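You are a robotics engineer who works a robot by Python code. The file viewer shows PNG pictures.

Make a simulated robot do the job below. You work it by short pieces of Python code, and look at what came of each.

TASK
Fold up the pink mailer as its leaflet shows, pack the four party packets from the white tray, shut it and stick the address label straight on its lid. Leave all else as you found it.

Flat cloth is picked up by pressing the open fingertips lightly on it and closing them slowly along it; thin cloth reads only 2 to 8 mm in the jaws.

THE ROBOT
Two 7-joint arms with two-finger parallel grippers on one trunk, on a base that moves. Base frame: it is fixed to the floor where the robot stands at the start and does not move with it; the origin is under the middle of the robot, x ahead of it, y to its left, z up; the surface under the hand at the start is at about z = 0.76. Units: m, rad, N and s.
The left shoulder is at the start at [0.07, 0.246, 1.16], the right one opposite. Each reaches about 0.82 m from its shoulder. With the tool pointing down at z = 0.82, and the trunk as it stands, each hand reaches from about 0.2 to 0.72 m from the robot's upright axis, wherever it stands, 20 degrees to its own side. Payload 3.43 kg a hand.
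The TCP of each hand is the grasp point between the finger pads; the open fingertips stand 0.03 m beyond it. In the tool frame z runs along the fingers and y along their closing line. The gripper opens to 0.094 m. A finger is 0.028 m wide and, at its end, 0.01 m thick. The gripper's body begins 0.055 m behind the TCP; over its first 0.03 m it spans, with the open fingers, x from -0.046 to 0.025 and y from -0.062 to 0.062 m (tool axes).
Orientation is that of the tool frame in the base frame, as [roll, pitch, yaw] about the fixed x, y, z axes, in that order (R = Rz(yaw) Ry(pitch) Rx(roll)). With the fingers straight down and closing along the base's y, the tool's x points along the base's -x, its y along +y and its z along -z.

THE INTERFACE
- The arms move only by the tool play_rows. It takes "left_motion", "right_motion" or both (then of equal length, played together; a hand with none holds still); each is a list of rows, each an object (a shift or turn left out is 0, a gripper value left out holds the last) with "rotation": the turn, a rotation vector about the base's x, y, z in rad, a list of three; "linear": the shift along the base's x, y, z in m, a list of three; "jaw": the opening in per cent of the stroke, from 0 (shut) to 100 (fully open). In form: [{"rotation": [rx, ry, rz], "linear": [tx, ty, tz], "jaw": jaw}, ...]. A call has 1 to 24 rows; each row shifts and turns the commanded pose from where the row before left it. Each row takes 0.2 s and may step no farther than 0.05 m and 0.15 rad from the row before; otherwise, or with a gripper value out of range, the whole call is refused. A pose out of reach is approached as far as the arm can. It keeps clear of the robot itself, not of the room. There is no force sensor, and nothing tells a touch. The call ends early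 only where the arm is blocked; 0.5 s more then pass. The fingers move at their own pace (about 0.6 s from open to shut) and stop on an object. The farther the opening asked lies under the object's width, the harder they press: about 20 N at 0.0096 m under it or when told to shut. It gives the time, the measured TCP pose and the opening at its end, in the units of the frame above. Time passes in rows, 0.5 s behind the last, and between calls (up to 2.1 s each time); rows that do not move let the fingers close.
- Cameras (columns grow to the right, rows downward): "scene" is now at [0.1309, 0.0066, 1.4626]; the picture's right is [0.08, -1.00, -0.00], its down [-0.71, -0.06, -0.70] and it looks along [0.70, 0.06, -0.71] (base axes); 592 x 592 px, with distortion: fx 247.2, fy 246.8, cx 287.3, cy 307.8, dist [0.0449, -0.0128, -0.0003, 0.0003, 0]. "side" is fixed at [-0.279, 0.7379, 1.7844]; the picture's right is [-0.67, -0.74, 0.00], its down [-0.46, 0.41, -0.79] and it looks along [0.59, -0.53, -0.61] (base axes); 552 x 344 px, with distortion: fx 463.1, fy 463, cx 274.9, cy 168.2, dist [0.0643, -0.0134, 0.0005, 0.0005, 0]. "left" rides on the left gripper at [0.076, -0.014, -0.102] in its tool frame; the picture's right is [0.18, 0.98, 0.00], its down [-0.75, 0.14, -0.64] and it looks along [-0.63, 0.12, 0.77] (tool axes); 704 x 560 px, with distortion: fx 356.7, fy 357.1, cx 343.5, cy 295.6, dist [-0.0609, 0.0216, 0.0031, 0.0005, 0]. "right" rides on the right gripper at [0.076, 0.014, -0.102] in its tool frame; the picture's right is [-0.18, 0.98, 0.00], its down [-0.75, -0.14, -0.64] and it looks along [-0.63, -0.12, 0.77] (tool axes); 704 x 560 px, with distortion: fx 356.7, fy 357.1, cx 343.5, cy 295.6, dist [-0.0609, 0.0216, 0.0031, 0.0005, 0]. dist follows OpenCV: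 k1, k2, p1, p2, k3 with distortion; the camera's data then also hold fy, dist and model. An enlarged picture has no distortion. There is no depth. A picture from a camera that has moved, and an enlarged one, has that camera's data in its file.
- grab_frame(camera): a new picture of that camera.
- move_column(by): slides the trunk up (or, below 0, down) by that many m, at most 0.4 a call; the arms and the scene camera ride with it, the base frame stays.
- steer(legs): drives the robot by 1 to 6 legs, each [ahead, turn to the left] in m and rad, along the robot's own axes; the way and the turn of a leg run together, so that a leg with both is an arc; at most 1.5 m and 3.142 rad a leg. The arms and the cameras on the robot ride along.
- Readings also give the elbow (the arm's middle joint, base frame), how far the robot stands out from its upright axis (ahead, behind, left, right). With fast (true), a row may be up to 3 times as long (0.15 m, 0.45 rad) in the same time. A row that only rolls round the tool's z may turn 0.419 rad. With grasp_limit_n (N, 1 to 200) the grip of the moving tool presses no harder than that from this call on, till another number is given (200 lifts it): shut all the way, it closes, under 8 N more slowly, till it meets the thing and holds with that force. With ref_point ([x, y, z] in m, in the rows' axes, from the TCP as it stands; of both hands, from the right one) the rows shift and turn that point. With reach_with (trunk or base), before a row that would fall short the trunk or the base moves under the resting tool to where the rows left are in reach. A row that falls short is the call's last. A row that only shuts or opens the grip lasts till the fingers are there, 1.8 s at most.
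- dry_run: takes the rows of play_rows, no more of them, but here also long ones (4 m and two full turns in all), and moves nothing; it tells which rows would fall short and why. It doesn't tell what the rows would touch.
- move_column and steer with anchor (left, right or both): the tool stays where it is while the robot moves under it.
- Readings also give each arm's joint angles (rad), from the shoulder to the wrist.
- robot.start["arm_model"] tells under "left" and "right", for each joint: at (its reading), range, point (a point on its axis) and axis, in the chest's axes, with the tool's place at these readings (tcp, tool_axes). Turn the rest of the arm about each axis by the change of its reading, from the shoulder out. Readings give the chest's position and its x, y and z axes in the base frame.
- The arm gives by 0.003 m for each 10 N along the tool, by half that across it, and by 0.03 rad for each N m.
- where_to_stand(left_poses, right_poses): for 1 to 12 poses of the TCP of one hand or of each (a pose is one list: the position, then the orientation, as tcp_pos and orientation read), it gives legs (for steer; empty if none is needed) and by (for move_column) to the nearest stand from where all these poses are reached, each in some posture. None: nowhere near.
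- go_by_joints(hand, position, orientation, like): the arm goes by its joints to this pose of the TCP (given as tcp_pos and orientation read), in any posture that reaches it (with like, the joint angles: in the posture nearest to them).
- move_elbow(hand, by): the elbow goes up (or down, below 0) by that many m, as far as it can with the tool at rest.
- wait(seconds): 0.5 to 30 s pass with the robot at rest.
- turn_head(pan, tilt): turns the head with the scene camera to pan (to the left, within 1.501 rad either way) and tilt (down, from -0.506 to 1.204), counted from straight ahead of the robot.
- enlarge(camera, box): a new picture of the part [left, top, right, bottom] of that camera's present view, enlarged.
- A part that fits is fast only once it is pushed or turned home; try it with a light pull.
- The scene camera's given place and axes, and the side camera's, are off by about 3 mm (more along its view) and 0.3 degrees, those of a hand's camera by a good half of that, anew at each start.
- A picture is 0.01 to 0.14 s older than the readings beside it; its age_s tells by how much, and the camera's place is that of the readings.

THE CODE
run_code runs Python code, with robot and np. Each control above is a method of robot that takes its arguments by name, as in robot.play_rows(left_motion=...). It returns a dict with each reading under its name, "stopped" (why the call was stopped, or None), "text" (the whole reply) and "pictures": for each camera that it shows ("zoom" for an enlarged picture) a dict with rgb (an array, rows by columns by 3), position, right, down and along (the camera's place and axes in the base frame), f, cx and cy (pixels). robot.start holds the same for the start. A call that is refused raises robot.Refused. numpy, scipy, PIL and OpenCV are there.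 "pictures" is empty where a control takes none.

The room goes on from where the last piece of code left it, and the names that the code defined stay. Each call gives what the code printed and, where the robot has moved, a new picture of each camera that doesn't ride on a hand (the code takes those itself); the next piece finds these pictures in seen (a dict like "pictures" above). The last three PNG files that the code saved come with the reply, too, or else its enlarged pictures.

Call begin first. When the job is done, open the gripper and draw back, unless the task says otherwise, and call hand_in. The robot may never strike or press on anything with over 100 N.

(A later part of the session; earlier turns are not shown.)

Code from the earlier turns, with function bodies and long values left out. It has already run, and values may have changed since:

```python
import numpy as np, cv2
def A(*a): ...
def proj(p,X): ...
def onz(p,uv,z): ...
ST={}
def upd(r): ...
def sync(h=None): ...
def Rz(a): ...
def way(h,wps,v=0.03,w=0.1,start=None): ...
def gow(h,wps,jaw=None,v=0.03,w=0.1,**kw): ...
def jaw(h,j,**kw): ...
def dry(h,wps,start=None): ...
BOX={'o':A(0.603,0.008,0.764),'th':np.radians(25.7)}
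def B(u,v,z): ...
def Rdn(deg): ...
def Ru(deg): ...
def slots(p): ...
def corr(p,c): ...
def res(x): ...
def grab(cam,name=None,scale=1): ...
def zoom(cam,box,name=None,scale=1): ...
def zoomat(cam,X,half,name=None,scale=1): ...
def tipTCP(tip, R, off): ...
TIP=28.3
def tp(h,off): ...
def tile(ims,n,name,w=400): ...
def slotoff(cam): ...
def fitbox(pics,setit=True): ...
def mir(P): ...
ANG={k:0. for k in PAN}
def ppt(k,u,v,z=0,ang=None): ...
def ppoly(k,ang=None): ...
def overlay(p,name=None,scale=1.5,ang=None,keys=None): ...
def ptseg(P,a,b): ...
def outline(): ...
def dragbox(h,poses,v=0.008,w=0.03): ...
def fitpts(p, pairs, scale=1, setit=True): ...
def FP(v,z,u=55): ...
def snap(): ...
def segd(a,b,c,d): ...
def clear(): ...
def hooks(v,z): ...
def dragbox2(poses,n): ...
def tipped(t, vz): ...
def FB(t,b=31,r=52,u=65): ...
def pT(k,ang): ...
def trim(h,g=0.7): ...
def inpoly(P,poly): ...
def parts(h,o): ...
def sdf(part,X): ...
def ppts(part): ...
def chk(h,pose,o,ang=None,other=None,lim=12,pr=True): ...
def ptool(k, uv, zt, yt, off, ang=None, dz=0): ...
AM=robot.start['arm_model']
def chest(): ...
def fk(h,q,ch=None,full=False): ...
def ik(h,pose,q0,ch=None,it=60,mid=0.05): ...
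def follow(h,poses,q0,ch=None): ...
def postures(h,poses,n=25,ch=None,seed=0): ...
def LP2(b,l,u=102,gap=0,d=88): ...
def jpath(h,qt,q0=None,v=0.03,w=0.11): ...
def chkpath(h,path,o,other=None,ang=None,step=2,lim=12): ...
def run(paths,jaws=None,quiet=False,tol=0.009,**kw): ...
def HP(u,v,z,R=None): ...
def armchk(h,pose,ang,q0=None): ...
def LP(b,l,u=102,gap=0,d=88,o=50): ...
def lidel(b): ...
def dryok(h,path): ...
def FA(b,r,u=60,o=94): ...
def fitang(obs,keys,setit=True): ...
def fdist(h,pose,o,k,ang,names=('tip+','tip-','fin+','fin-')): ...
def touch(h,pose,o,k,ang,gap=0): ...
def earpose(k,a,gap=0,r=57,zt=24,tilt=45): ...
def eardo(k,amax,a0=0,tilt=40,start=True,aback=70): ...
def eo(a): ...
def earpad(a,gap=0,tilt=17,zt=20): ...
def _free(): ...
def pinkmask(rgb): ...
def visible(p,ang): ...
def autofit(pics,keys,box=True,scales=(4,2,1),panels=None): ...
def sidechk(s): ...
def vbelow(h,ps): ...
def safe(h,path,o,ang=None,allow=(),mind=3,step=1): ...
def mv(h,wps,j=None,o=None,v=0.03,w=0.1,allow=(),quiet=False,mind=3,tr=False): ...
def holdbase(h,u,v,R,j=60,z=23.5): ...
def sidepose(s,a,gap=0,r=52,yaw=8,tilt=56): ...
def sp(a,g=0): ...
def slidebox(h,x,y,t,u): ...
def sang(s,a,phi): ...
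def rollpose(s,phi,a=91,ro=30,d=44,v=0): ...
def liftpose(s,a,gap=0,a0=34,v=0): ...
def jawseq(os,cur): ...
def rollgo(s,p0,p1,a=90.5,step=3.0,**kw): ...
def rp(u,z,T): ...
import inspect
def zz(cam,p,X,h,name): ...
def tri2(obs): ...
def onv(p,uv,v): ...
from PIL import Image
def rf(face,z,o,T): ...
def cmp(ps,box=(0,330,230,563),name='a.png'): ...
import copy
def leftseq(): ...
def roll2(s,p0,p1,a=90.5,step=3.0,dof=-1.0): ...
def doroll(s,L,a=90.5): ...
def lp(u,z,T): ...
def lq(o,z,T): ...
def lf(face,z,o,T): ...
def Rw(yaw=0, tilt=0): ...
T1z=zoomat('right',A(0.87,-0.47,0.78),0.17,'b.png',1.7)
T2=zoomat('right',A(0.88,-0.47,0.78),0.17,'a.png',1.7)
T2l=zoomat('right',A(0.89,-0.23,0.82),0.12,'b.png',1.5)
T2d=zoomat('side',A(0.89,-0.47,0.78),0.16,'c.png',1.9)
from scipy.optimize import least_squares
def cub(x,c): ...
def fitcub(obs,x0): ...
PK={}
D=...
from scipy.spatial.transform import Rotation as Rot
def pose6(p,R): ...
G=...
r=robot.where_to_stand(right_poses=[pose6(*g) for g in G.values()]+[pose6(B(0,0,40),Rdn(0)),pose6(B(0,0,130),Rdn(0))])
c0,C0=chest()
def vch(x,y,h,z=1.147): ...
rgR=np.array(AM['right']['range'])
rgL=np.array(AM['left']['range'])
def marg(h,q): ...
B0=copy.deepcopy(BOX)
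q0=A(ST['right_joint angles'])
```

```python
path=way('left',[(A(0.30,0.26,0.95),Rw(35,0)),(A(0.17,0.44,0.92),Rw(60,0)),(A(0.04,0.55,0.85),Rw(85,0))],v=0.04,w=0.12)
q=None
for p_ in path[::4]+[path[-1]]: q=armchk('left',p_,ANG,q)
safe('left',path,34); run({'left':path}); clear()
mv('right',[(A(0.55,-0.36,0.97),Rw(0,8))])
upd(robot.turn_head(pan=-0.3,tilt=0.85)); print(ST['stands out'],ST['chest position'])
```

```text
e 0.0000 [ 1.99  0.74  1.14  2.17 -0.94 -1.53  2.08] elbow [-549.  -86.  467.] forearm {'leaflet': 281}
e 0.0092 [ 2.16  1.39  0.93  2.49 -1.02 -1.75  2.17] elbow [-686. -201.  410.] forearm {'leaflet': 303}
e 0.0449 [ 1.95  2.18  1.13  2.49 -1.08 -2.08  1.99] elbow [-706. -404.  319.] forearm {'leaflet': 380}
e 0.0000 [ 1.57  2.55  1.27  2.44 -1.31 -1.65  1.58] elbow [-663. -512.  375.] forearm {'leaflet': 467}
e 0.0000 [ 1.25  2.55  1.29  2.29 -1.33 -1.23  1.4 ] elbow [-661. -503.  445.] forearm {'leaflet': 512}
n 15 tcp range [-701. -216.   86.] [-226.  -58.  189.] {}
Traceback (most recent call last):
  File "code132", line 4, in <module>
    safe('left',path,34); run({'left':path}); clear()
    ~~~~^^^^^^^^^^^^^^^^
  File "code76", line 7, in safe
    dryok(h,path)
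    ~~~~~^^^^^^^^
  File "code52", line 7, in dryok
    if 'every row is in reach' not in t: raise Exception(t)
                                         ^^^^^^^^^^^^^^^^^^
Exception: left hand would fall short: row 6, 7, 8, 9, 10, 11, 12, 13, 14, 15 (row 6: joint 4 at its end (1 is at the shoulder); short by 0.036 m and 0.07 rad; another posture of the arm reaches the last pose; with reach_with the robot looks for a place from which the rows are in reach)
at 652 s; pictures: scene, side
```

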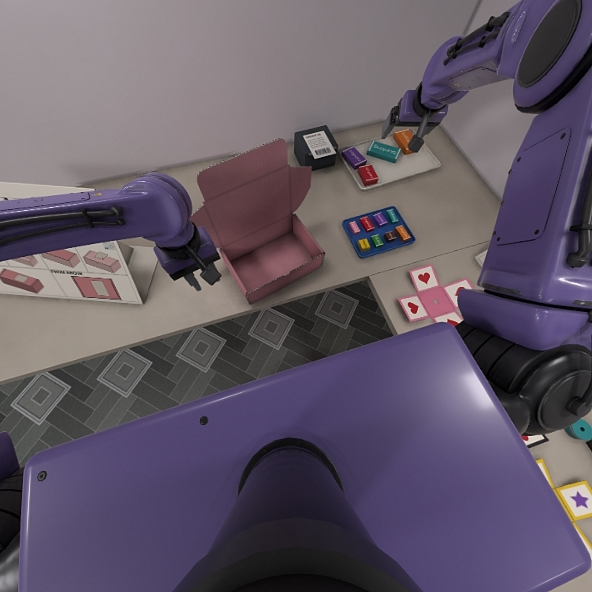

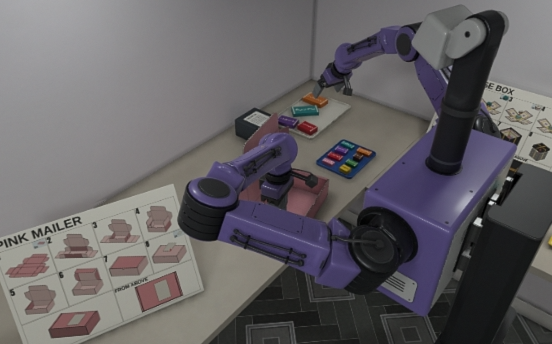

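```python
path=way('left',[(A(0.32,0.20,0.90),Rw(25,0)),(A(0.23,0.29,0.79),Rw(30,0)),(A(0.10,0.42,0.66),Rw(35,0)),(A(-0.06,0.46,0.60),Rw(35,0))],v=0.04,w=0.12)
q=None
for p_ in path[::3]+[path[-1]]: q=armchk('left',p_,ANG,q)
print(dry('left',path)); 
w=chkpath('left',path,34,None,None,step=1,lim=30)
```

```text
e 0.0000 [ 1.95  0.7   1.14  2.16 -0.99 -1.5   2.07] elbow [-538.  -78.  459.] forearm {'leaflet': 279}
e 0.0000 [ 1.89  0.97  0.97  2.39 -1.28 -1.44  2.1 ] elbow [-608. -111.  425.] forearm {'leaflet': 280}
e 0.0000 [ 1.77  1.25  0.77  2.48 -1.65 -1.37  2.04] elbow [-665. -166.  384.] forearm {'leaflet': 281}
e 0.0000 [ 1.66  1.58  0.59  2.43 -1.99 -1.22  1.81] elbow [-708. -255.  360.] forearm {'leaflet': 296}
e 0.0000 [ 1.6   1.8   0.44  2.25 -2.21 -0.95  1.53] elbow [-719. -323.  355.] forearm {'leaflet': 328}
e 0.0000 [ 1.56  1.95  0.31  2.08 -2.4  -0.67  1.34] elbow [-718. -370.  356.] forearm {'leaflet': 406}
e 0.0000 [ 1.59  2.07  0.13  1.86 -2.57 -0.39  1.19] elbow [-711. -408.  351.] forearm {'leaflet': 501}
e 0.0000 [ 1.6   2.08  0.14  1.86 -2.55 -0.39  1.15] elbow [-710. -412.  350.] forearm {'leaflet': 501}
every row is in reach
n 19 tcp range [-655. -342. -164.] [-217.  -63.  172.] {'tip+/table': (-190.1, 18), 'tip-/table': (-190.1, 18), 'fin+/table': (-164.8, 18), 'fin-/table': (-164.8, 18), 'body/table': (-106.8, 18), 'rail/table': (-109.8, 18), 'motor/table': (-98.8, 18), 'cam/table': (-75.5, 18), 'neck/table': (-56.8, 18), 'camarm/table': (-48.8, 18), 'wrist/table': (-23.1, 18)}
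at 652 s; pictures: scene, side
```

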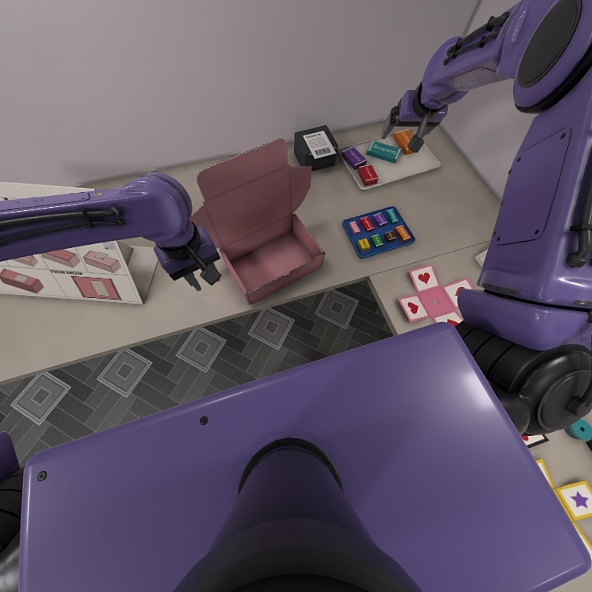

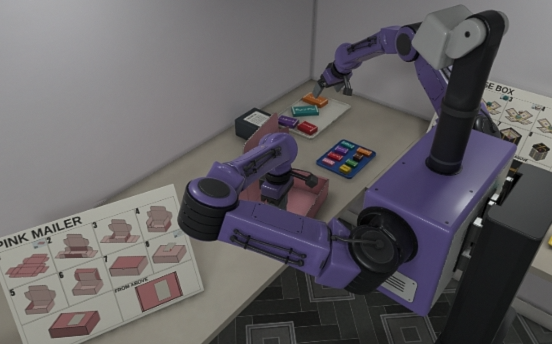

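```python
LPARK=list(path); LQ0=A(ST['left_joint angles'])
run({'left':path})
mv('right',[(A(0.55,-0.36,0.97),Rw(0,8))])
upd(robot.turn_head(pan=-0.3,tilt=0.85)); print(ST['stands out'],ST['chest position'])
```

```text
left pos [-0.0602  0.461   0.6   ] err mm [-0.2  1.   0. ] rot err [-0.002 -0.    -0.001] open 0.0339 q [1.566, 2.072, 0.155, 1.873, -2.571, -0.386, 1.18] elb [-0.1448, 0.4897, 1.1155]
n 6 tcp range [334. -85. 206.] [426.  31. 214.] {}
right pos [ 0.5508 -0.3599  0.9685] err mm [ 0.8  0.1 -1.5] rot err [-0.003  0.005  0.001] open 0.0851 q [2.618, 0.279, -0.346, 1.77, 0.169, -0.761, -0.075] elb [0.2759, -0.2989, 1.3695]
[0.536, 0.272, 0.573, 0.498] [-0.0045, -0.0006, 1.1476]
at 660 s; pictures: scene, side
```

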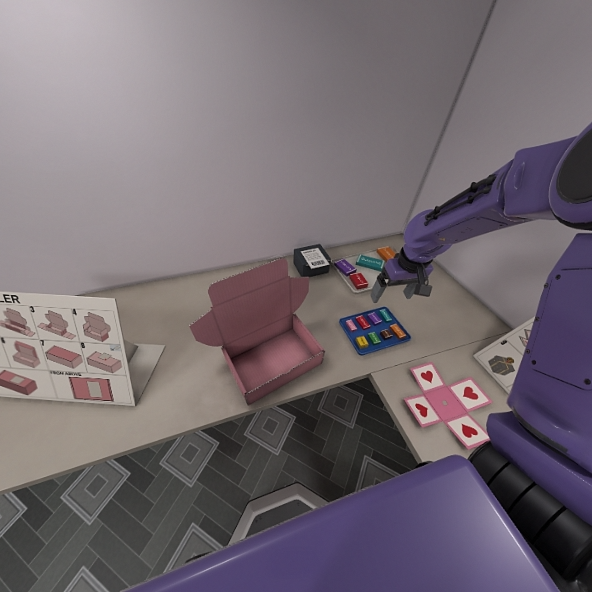

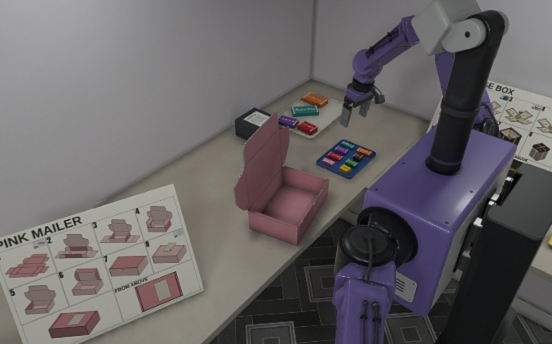

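```python
ps=grab('scene'); pz=grab('side')
for uv in [(474,355),(508,391),(372,374),(418,458),(507,332)]: print(uv,onz(ps,uv,0.762).round(3))
z=zoom('scene',[430,280,592,442],'a.png',1.2)
z2=zoom('side',[400,20,552,200],'b.png',1.5)
```

```text
(474, 355) [[ 0.435 -0.634  0.762]]
(508, 391) [[ 0.318 -0.652  0.762]]
(372, 374) [[ 0.419 -0.302  0.762]]
(418, 458) [[ 0.201 -0.328  0.762]]
(507, 332) [[ 0.499 -0.794  0.762]]
at 660 s; pictures: a.png, b.png
```

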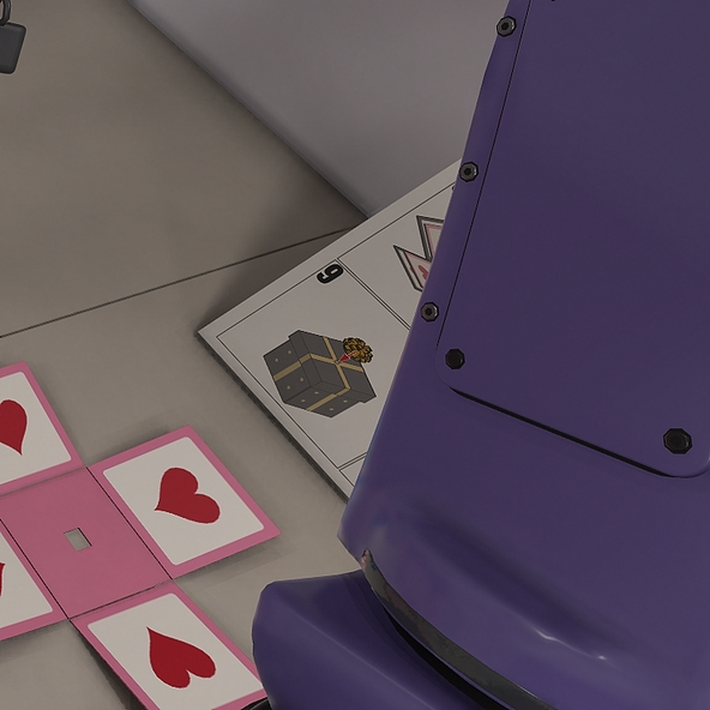

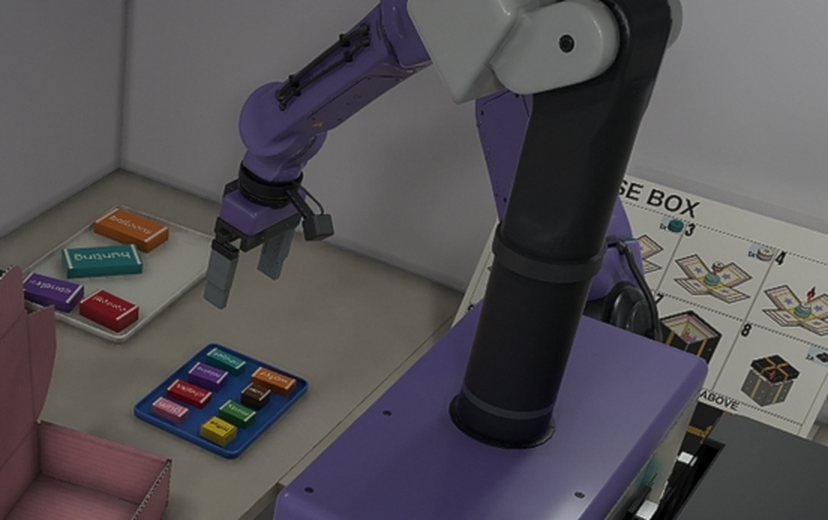

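```python
mv('right',[(A(0.486,-0.25,0.97),Rw(8,8))])
def drive(legs):
    r=upd(robot.steer(legs=legs)); sync('left'); sync('right')
    print('stopped',r['stopped'],ST['robot x, y, heading'],ST['chest position'],'R',ST['right_tcp_pos'],'L',ST['left_tcp_pos'])
    if r['stopped']: print(r['text']); raise Exception('drive stopped')
drive([[-0.12,0],[0,-0.45]])
drive([[0.18,0]])
drive([[0,0.55]])
ps=zoomat('scene',B(0,0,60),0.2); overlay(ps,'a.png',1.4)
```

```text
n 5 tcp range [ 208. -103.  206.] [309. -88. 206.] {}
right pos [ 0.4844 -0.2501  0.9675] err mm [-1.6 -0.1 -2.5] rot err [-0.007 -0.002 -0.001] open 0.0851 q [2.777, 0.086, -0.182, 2.122, 0.157, -0.586, -0.045] elb [0.2344, -0.2407, 1.4044]
stopped None [-0.1242, -0.0159, -0.307] [-0.1253, -0.0177, 1.1483] R [0.2067, -0.4578, 0.9698] L [0.0269, 0.4222, 0.6005]
stopped None [0.0484, -0.0736, -0.305] [0.0453, -0.0726, 1.1475] R [0.3753, -0.511, 0.9707] L [0.1967, 0.3665, 0.5996]
stopped None [0.0457, -0.0719, 0.244] [0.0475, -0.0729, 1.1471] R [0.5577, -0.2761, 0.9686] L [-0.0509, 0.381, 0.5996]
at 668 s; pictures: scene, side, a.png
```

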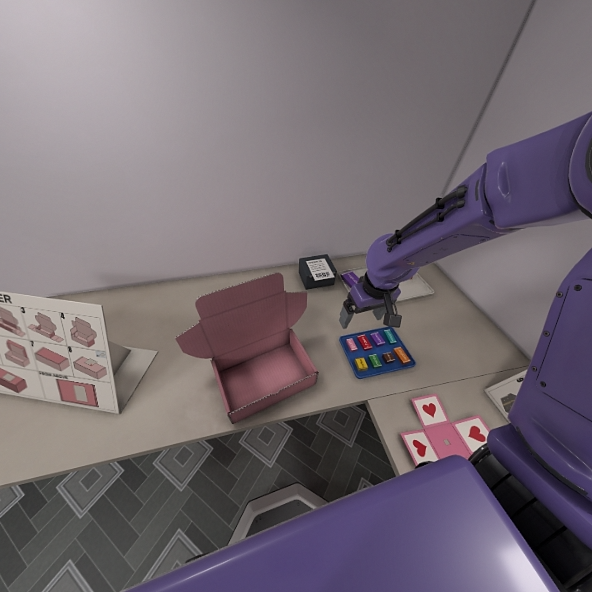

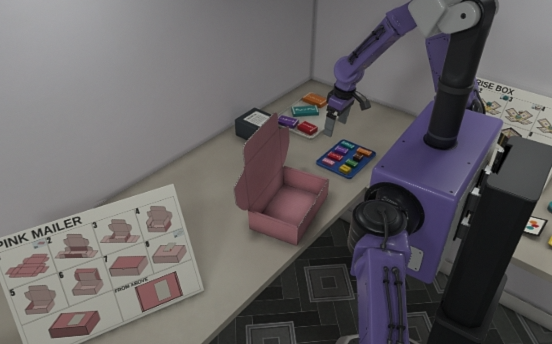

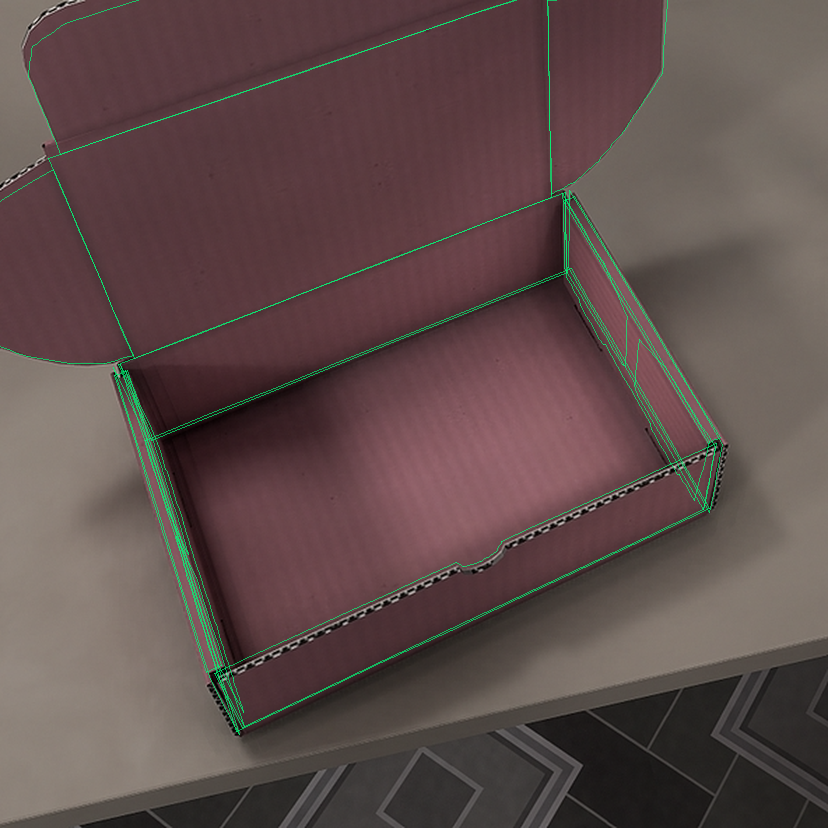

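```python
z=zoom('side',[330,100,530,300],'a.png',2.4)
x,y,h=ST['robot x, y, heading']; print(z['rgb'].shape)
def loc(X): 
    x,y,h=ST['robot x, y, heading']; return Rz(h).T@(np.ravel(X)-A(x,y,0))
def wor(X):
    x,y,h=ST['robot x, y, heading']; return Rz(h)@A(*X)+A(x,y,0)
im=Image.open('a.png').convert('RGB'); from PIL import ImageDraw; d=ImageDraw.Draw(im)
for X in [(0.13,0.165,1.23),(0.13,-0.165,1.23),(-0.04,0.165,1.23),(-0.04,-0.165,1.23),(-0.04,0.165,0.95),(0.13,0.165,0.95),(-0.04,0.165,0.9)]:
    u,v=np.ravel(proj(z,wor(X)))*2.4; d.ellipse([u-3,v-3,u+3,v+3],fill=(0,255,0)); d.text((u+4,v),str(X),fill=(255,255,0))
im.save('a.png')
```

```text
(347, 552, 3)
at 668 s; pictures: a.png
```

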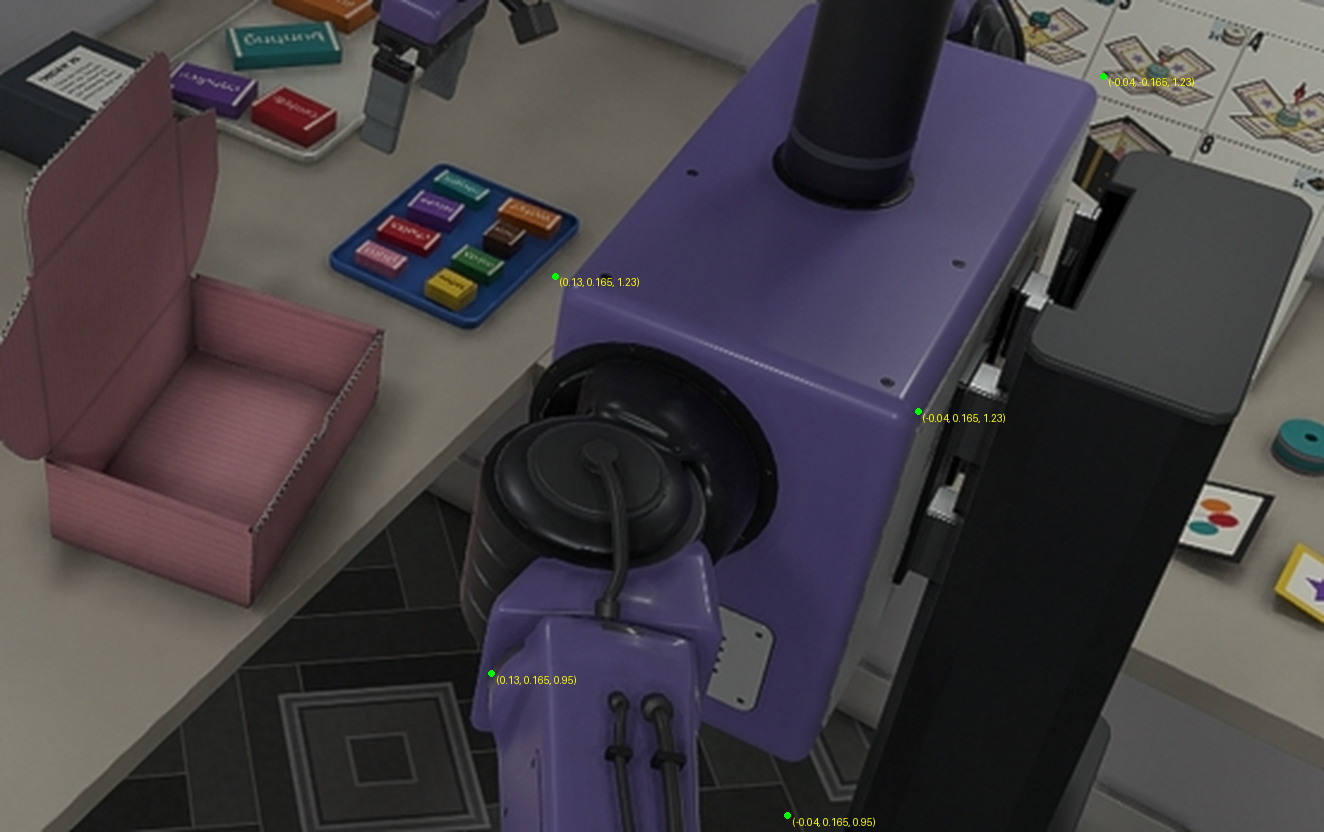

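```python
mv('right',[(A(0.56,-0.42,0.99),Rw(8,10))])
r=upd(robot.move_column(by=-0.06)); sync('left'); sync('right'); print(r['stopped'],ST['chest position'],ST['right_tcp_pos'])
drive([[0.195,0]])
for k,g in G.items():
    q,e=ik('right',g,A(ST['right_joint angles'])); print(k,'%.4f'%e,q.round(2),round(marg('right',q),2))
grab('right','a.png',1.5)
```

```text
n 5 tcp range [286. -98. 209.] [393. -56. 226.] {}
right pos [ 0.5594 -0.4213  0.9902] err mm [-0.6 -1.3  0.2] rot err [ 0.003 -0.     0.003] open 0.0851 q [2.902, 0.314, -0.517, 2.044, 0.065, -0.675, -0.234] elb [0.2821, -0.3779, 1.403]
None [0.0468, -0.0729, 1.0873] [0.5593, -0.4222, 0.9317]
stopped None [0.2356, -0.0273, 0.243] [0.2383, -0.0265, 1.0876] R [0.7512, -0.3735, 0.9306] L [0.1385, 0.4276, 0.5397]
confetti 0.0000 [ 2.45  0.52 -0.38  1.79  0.01 -0.42 -0.32] 0.52
candles 0.0000 [ 2.22  0.56 -0.14  1.4   0.   -0.69 -0.39] 0.75
bunting 0.0000 [ 1.98  0.78  0.07  0.92 -0.1  -1.18 -0.89] 0.88
balloons 0.0001 [ 1.93  0.97  0.1   0.79  0.08 -0.87 -0.56] 0.76
at 673 s; pictures: scene, side, a.png
```

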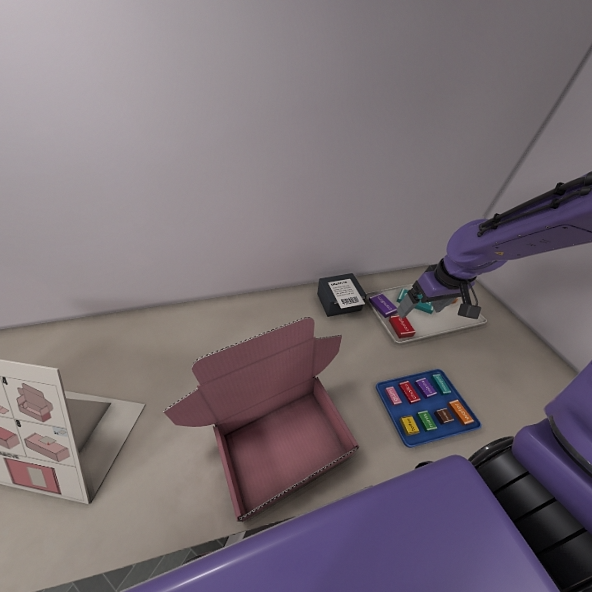

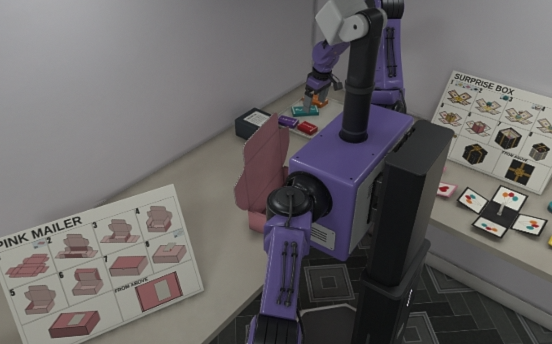

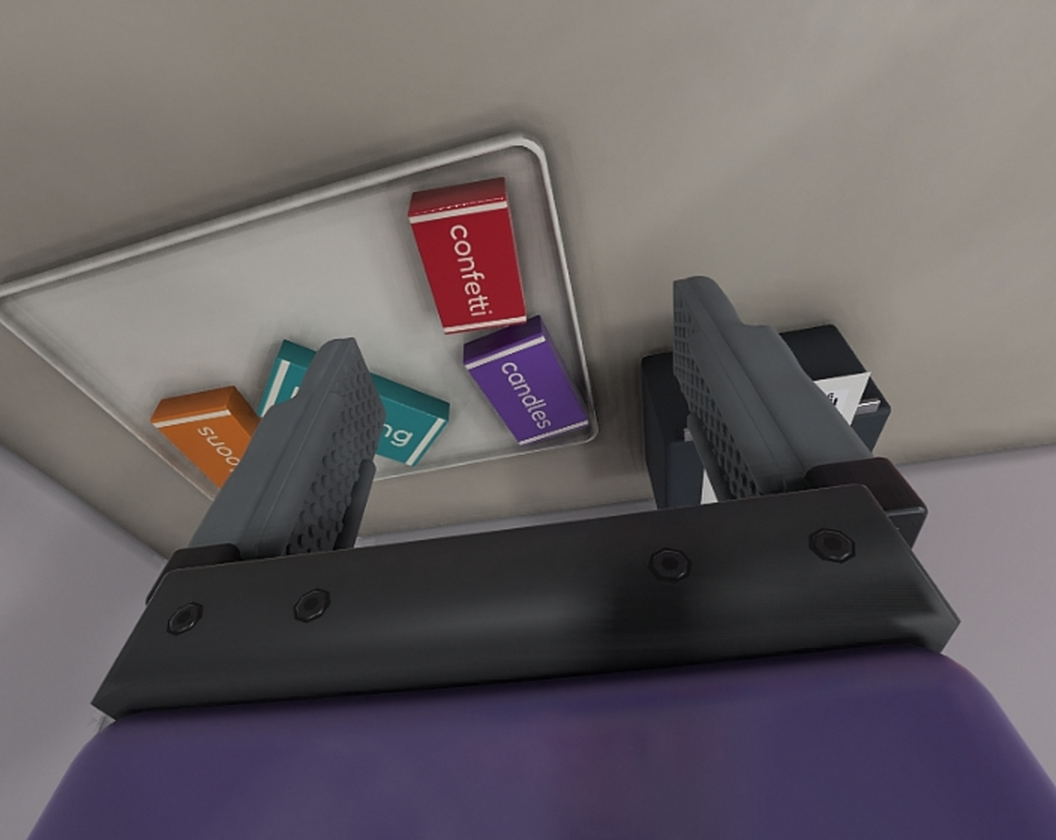

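```python
def drawcubs(p,name,sc=1.5,ks=None):
    im=Image.fromarray(p['rgb']).resize((int(p['rgb'].shape[1]*sc),int(p['rgb'].shape[0]*sc)),Image.LANCZOS); d=ImageDraw.Draw(im)
    for k in (ks or PK):
        x=PK[k]; cs=[(-1,-1),(-1,1),(1,1),(1,-1)]
        for t in (1,):
            pts=[tuple((np.ravel(proj(p,cub(x,(a,b,t))))+0.5)*sc-0.5) for a,b in cs]; d.line(pts+pts[:1],fill=(0,255,0))
        for a,b in cs: d.line([tuple((np.ravel(proj(p,cub(x,(a,b,t))))+0.5)*sc-0.5) for t in (0,1)],fill=(0,255,0))
    im.save(name)
gow('right',[(A(0.84,-0.43,0.93),Rw(35,15)),(A(0.905,-0.455,0.92),Rw(56,18))]); trim('right')
T3=grab('right'); drawcubs(T3,'b.png',1.7); Image.fromarray(T3['rgb']).resize((1197,952),Image.LANCZOS).save('a.png')
```

```text
right pos [ 0.9034 -0.4568  0.9198] err mm [-1.6 -1.8 -0.2] rot err [-0.005 -0.002  0.005] open 0.0851 q [2.393, 0.864, -0.024, 1.066, 0.054, -1.272, -0.951] elb [0.5599, -0.4295, 1.206]
at 675 s; pictures: scene, side, b.png, a.png
```

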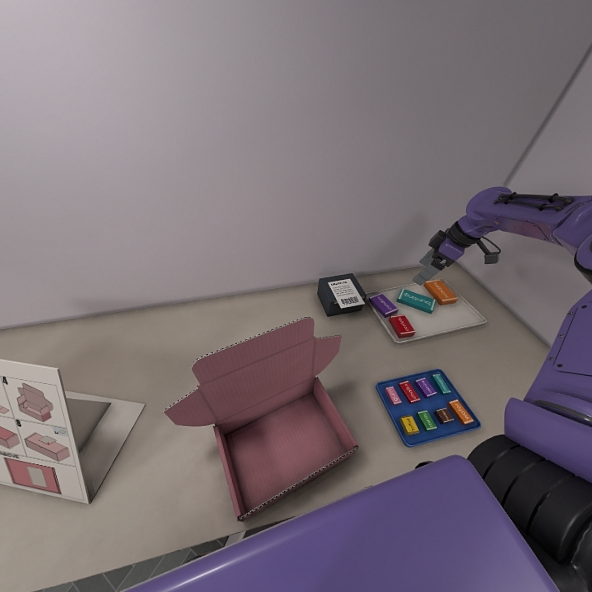

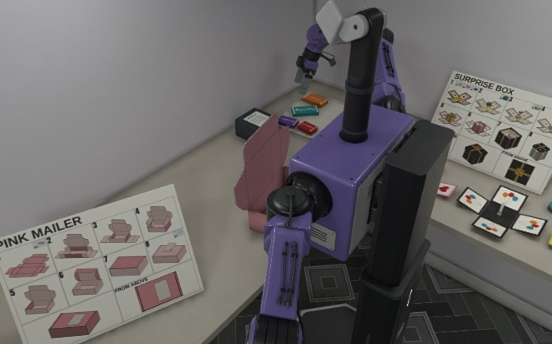

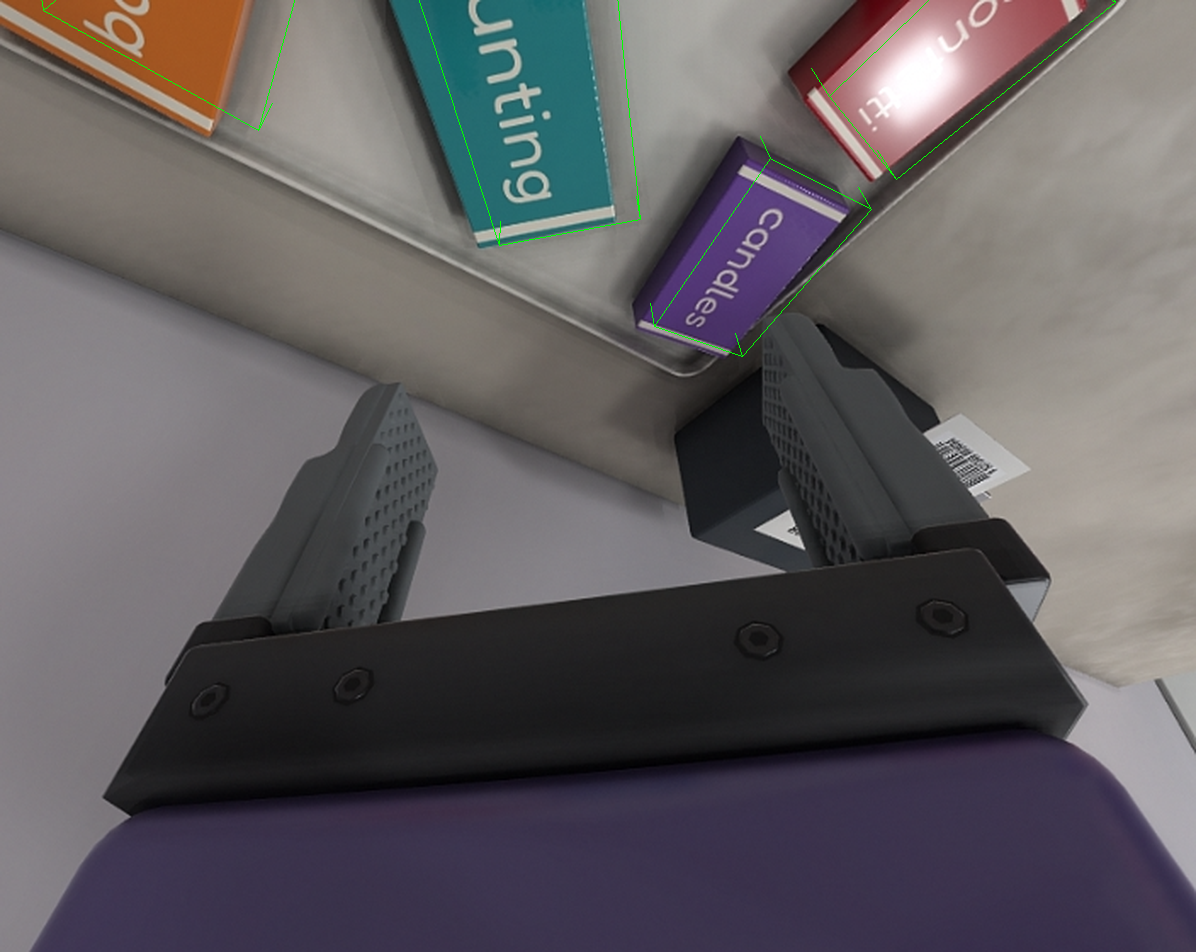

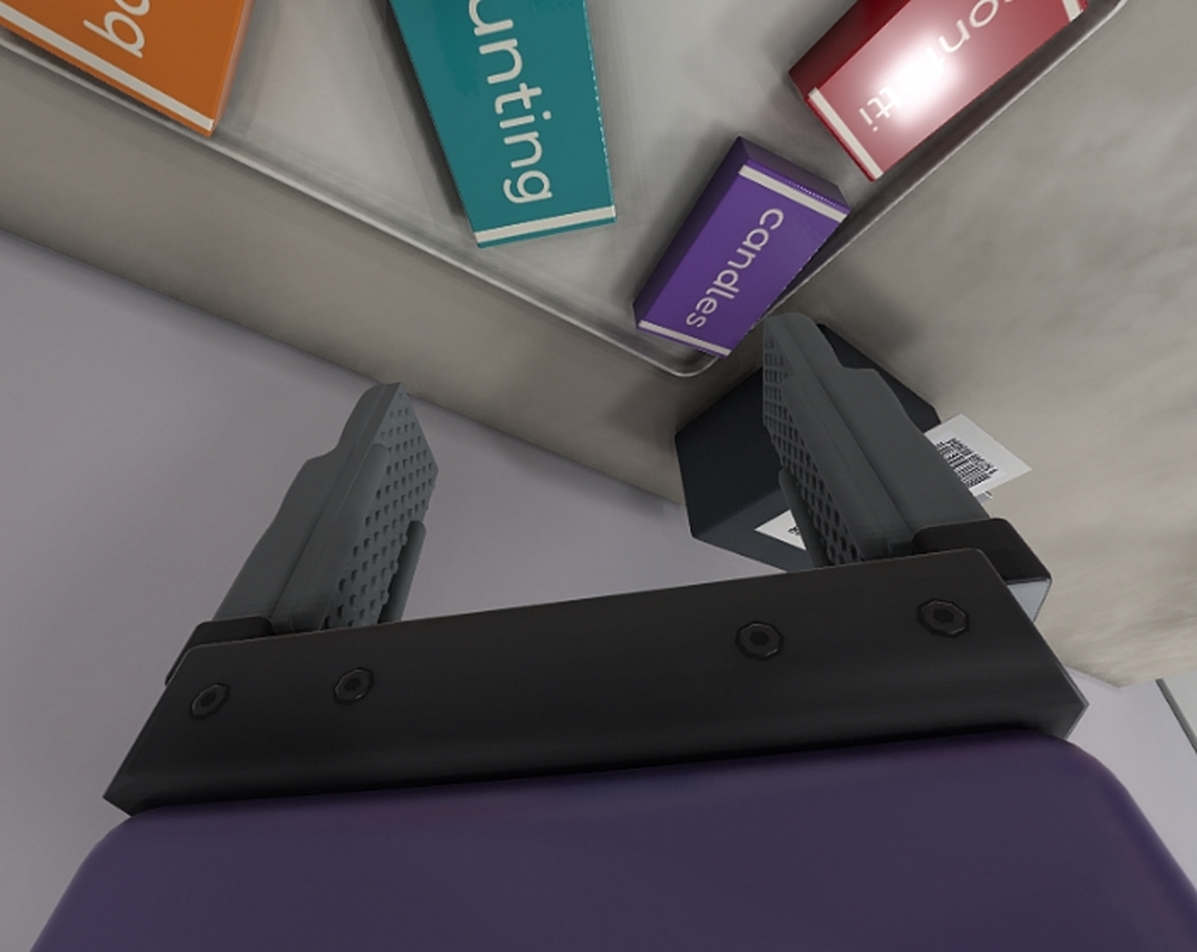

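```python
D3={'candles':[((-1,-1,1),(743,163)),((-1,1,1),(852,209)),((1,1,1),(725,356)),((1,-1,1),(636,327)),((-1,-1,0),(738,137)),((1,-1,0),(632,303))],
    'confetti':[((1,-1,1),(806,96)),((1,1,1),(872,181)),((1,-1,0),(789,74))],
    'bunting':[((1,1,1),(615,222)),((1,-1,1),(478,248))],
    'balloons':[((1,1,1),(210,137))]}
for k,(a,b,g) in D.items():
    x,e=fitcub([(T2,1.7,1,a),(T3,1.7,1,D3[k])],PK[k]); PK[k]=x; print(k,x[:2].round(4),round(np.degrees(x[2]),1),(x[3:5]*1000).round(1),x[5:].round(4),round(e,1))
gow('right',[(A(0.87,-0.515,0.90),Rw(56,5))])
T4=grab('right'); drawcubs(T4,'b.png',1.7)
```

```text
confetti [ 0.8008 -0.3944] 6.1 [68.3 44.6] [0.765  0.7854] 1.2
candles [ 0.892  -0.3675] 21.9 [83.2 49.6] [0.7644 0.7812] 1.4
bunting [ 0.9035 -0.4823] 55.9 [109.1  55.3] [0.7657 0.782 ] 0.7
balloons [ 0.9391 -0.5785] 9.2 [97.8 55.5] [0.7637 0.7831] 0.9
right pos [ 0.8687 -0.5139  0.9006] err mm [-1.3  1.1  0.6] rot err [ 0.     0.004 -0.001] open 0.0851 q [2.388, 0.838, -0.152, 1.051, -0.033, -1.319, -0.932] elb [0.5593, -0.4259, 1.2048]
at 677 s; pictures: scene, side, b.png
```

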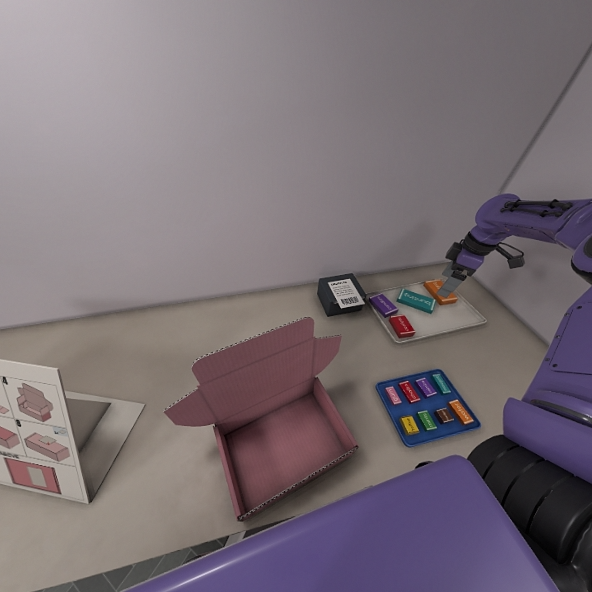

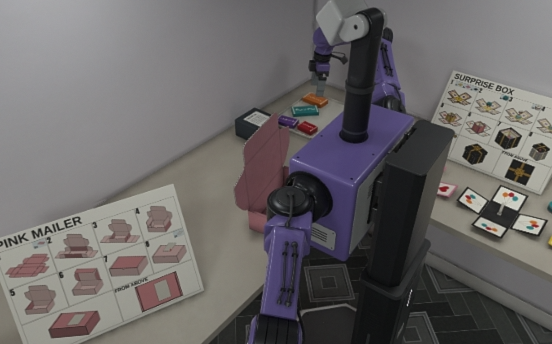

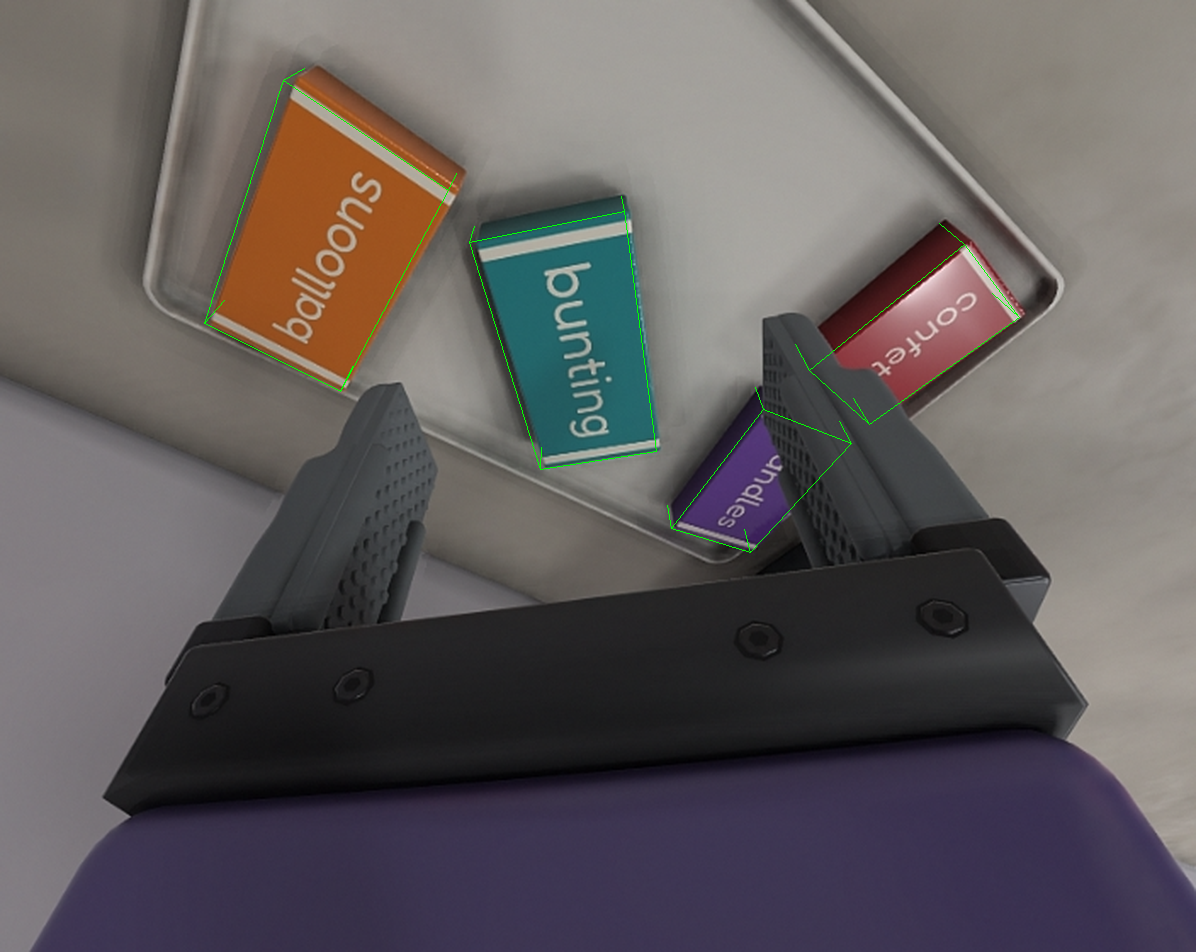

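```python
gow('right',[(A(0.865,-0.42,0.91),Rw(35,5)),(A(0.875,-0.372,0.895),Rw(22,0))]); trim('right')
T5=grab('right'); 
T5z=zoomat('right',A(0.88,-0.35,0.775),0.07,'a.png',1.5)
drawcubs(T5,'b.png',1.7)
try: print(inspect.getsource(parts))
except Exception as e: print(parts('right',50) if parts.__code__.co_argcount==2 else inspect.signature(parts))
```

```text
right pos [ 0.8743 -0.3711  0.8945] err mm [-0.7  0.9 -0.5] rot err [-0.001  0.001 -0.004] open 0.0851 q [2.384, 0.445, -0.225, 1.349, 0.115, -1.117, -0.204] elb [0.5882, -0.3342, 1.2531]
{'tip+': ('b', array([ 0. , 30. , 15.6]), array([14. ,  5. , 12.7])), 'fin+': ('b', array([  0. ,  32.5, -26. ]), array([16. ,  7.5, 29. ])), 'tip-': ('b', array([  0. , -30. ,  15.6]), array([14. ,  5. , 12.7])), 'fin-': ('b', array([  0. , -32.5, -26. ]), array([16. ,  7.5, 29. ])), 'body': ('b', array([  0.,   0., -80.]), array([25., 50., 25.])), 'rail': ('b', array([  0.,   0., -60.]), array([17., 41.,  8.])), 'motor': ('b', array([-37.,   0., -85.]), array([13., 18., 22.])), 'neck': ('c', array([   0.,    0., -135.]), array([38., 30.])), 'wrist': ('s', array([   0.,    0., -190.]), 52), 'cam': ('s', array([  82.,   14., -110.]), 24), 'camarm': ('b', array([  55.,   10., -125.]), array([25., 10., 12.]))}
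at 679 s; pictures: scene, side, a.png, b.png
```

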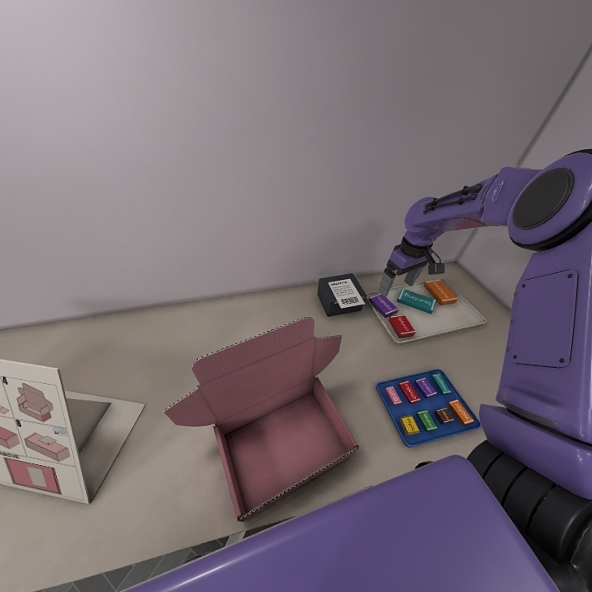

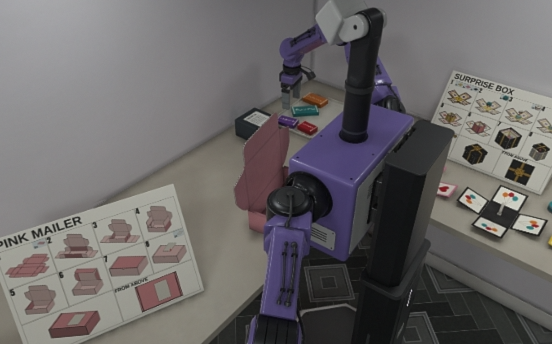

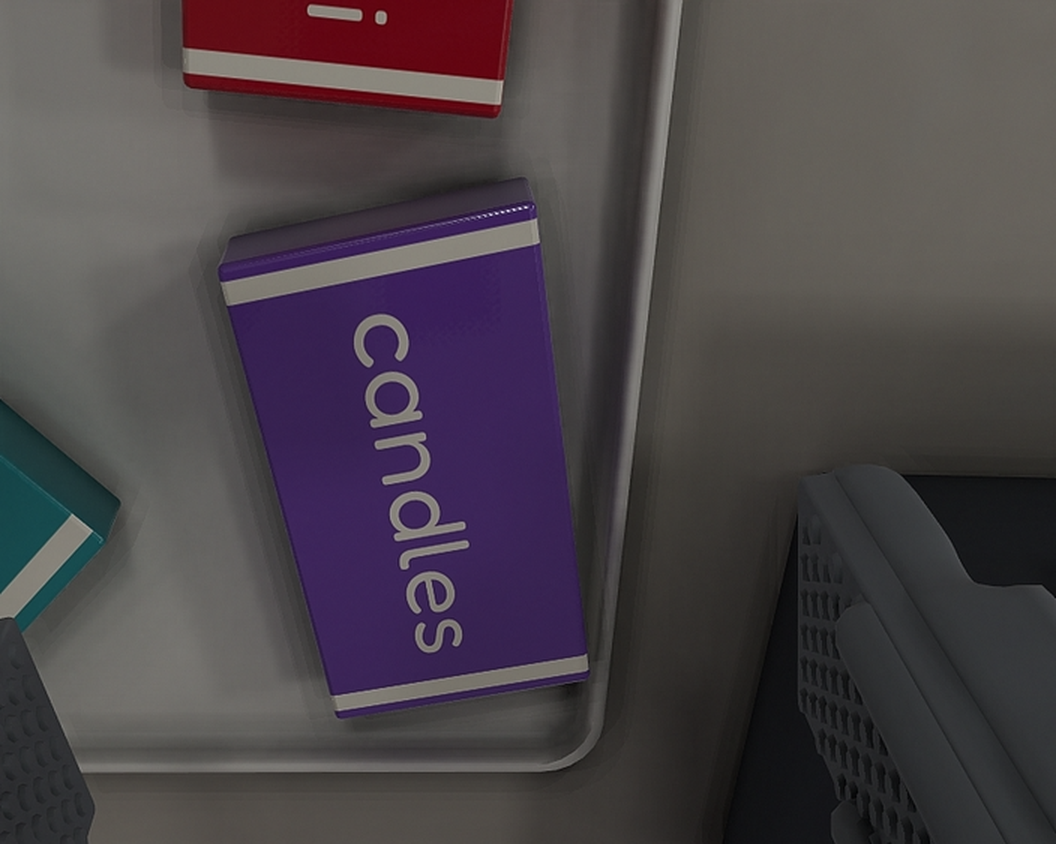

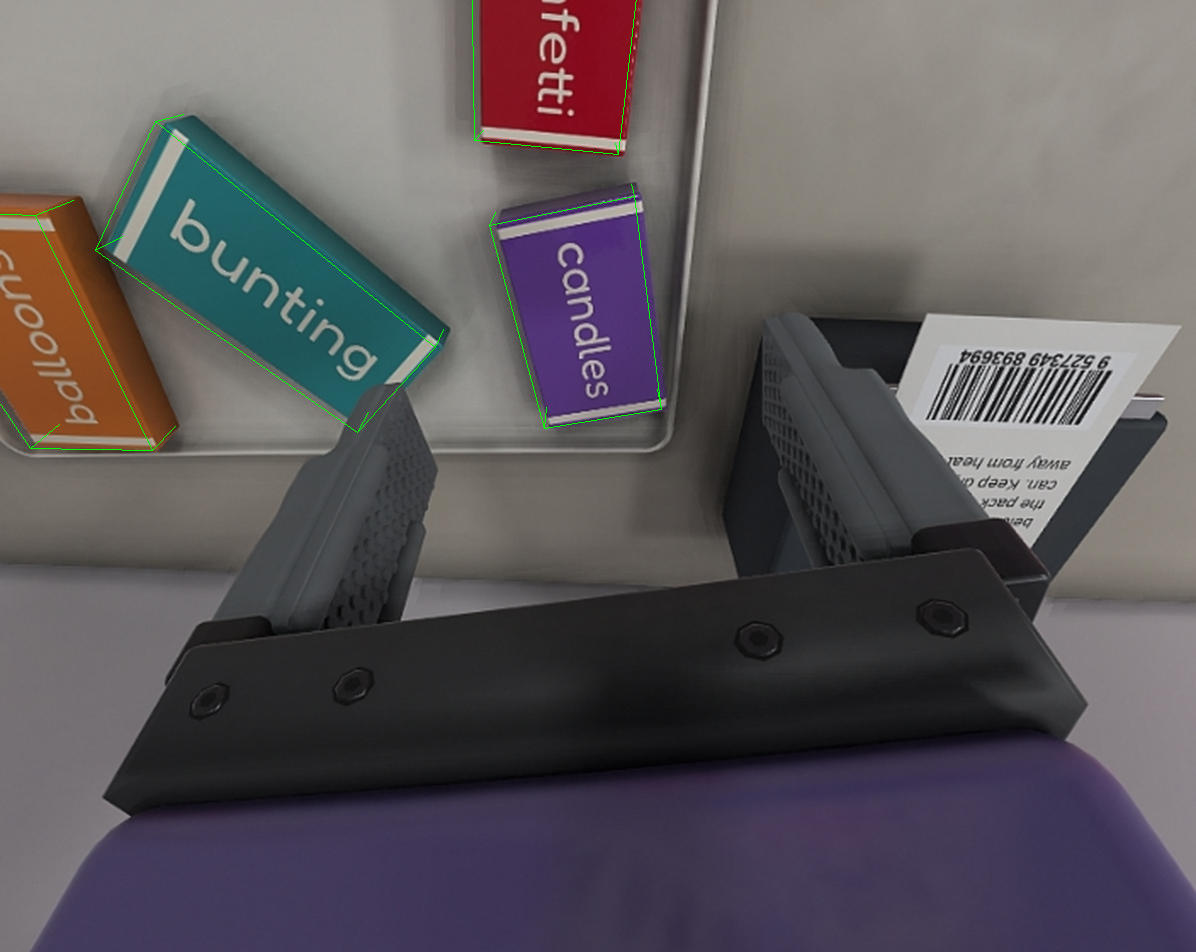

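```python
x=PK['candles']
def inpk(x,X): return (Rz(x[2]).T@(np.ravel(X)-A(x[0],x[1],0))*1000).round(1)
for uv in [(530,202),(588,680),(220,272),(338,718)]: print('pk',inpk(x,onz(T5z,A(*uv)/1.5,0.7812)))
for z in (0.772,0.776):
  for uv in [(652,200),(625,420),(612,540),(597,650)]: print(z,'rim in',inpk(x,onz(T5z,A(*uv)/1.5,z)))
# rim height from the far-left corner seen in T3 and T5
print(tri2([(T3,A(683,376)/1.7),(T5,A(668,447)/1.7),(T2,A(1014,412)/1.7)]))
```

```text
pk [-42.1  26.4 781.2]
pk [ 42.4  26.8 781.2]
pk [-41.2 -22.1 781.2]
pk [ 42.  -22.  781.2]
0.772 rim in [-36.8  45.6 772. ]
0.772 rim in [ -2.8  38.7 772. ]
0.772 rim in [ 19.1  34.5 772. ]
0.772 rim in [ 41.6  29.6 772. ]
0.776 rim in [-37.8  45.1 776. ]
0.776 rim in [ -4.4  38.3 776. ]
0.776 rim in [ 17.1  34.2 776. ]
0.776 rim in [ 39.3  29.4 776. ]
(array([ 0.95  , -0.3192,  0.7669]), [np.float64(1.3), np.float64(3.0), np.float64(1.9)])
at 679 s; pictures: none, as the robot has not moved
```

```python
x=PK['candles']; x[:2]+=(Rz(x[2])@A(0,0.0023,0))[:2]
def gp(x,ztip,da=0,db=0,yaw=0,tilt=0):
    R=Rw(np.degrees(x[2])+yaw,tilt); t=A(x[0],x[1],ztip)+Rz(x[2])@A(da,db,0)/1000
    return (tipTCP(t,R,(0,0,TIP)),R)
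gow('right',[gp(x,0.80,-4)],jaw=62/0.94,v=0.02); trim('right')
gow('right',[gp(x,0.7745,-4)],v=0.008)
run({'right':[gp(x,0.7745,-4)]*5},{'right':0},grasp_limit_n=5)
gow('right',[gp(x,0.7745,-4,-9)],v=0.003)
jaw('right',59/0.94)
x[:2]+=(Rz(x[2])@A(0,-0.009,0))[:2]
p=zoomat('right',A(x[0],x[1],0.78),0.07,'a.png',1.3)
```

```text
right pos [ 0.8864 -0.37    0.8302] err mm [-1.  -3.1  1.9] rot err [ 0.     0.001 -0.003] open 0.0621 q [2.187, 0.468, -0.162, 1.248, 0.11, -1.023, -0.239] elb [0.6174, -0.3265, 1.2107]
right pos [ 0.8885 -0.366   0.8028] err mm [1.1 0.9 0. ] rot err [-0.001  0.001 -0.003] open 0.062 q [2.117, 0.469, -0.14, 1.223, 0.105, -0.977, -0.255] elb [0.6213, -0.3256, 1.1956]
right pos [ 0.8882 -0.3662  0.8027] err mm [ 0.8  0.7 -0.1] rot err [ 0.004 -0.001 -0.002] open 0.0499 q [2.117, 0.473, -0.138, 1.223, 0.106, -0.977, -0.258] elb [0.6219, -0.3262, 1.1922]
right pos [ 0.8913 -0.3741  0.8026] err mm [ 0.5  1.2 -0.2] rot err [ 0.002 -0.001 -0.002] open 0.0497 q [2.103, 0.489, -0.136, 1.192, 0.11, -0.997, -0.267] elb [0.6246, -0.3281, 1.1873]
right pos [ 0.8914 -0.3743  0.8026] err mm [ 0.6  1.  -0.2] rot err [ 0.002 -0.001  0.007] open 0.0586 q [2.103, 0.49, -0.134, 1.19, 0.108, -0.997, -0.272] elb [0.6246, -0.3281, 1.1873]
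at 685 s; pictures: scene, side, a.png
```

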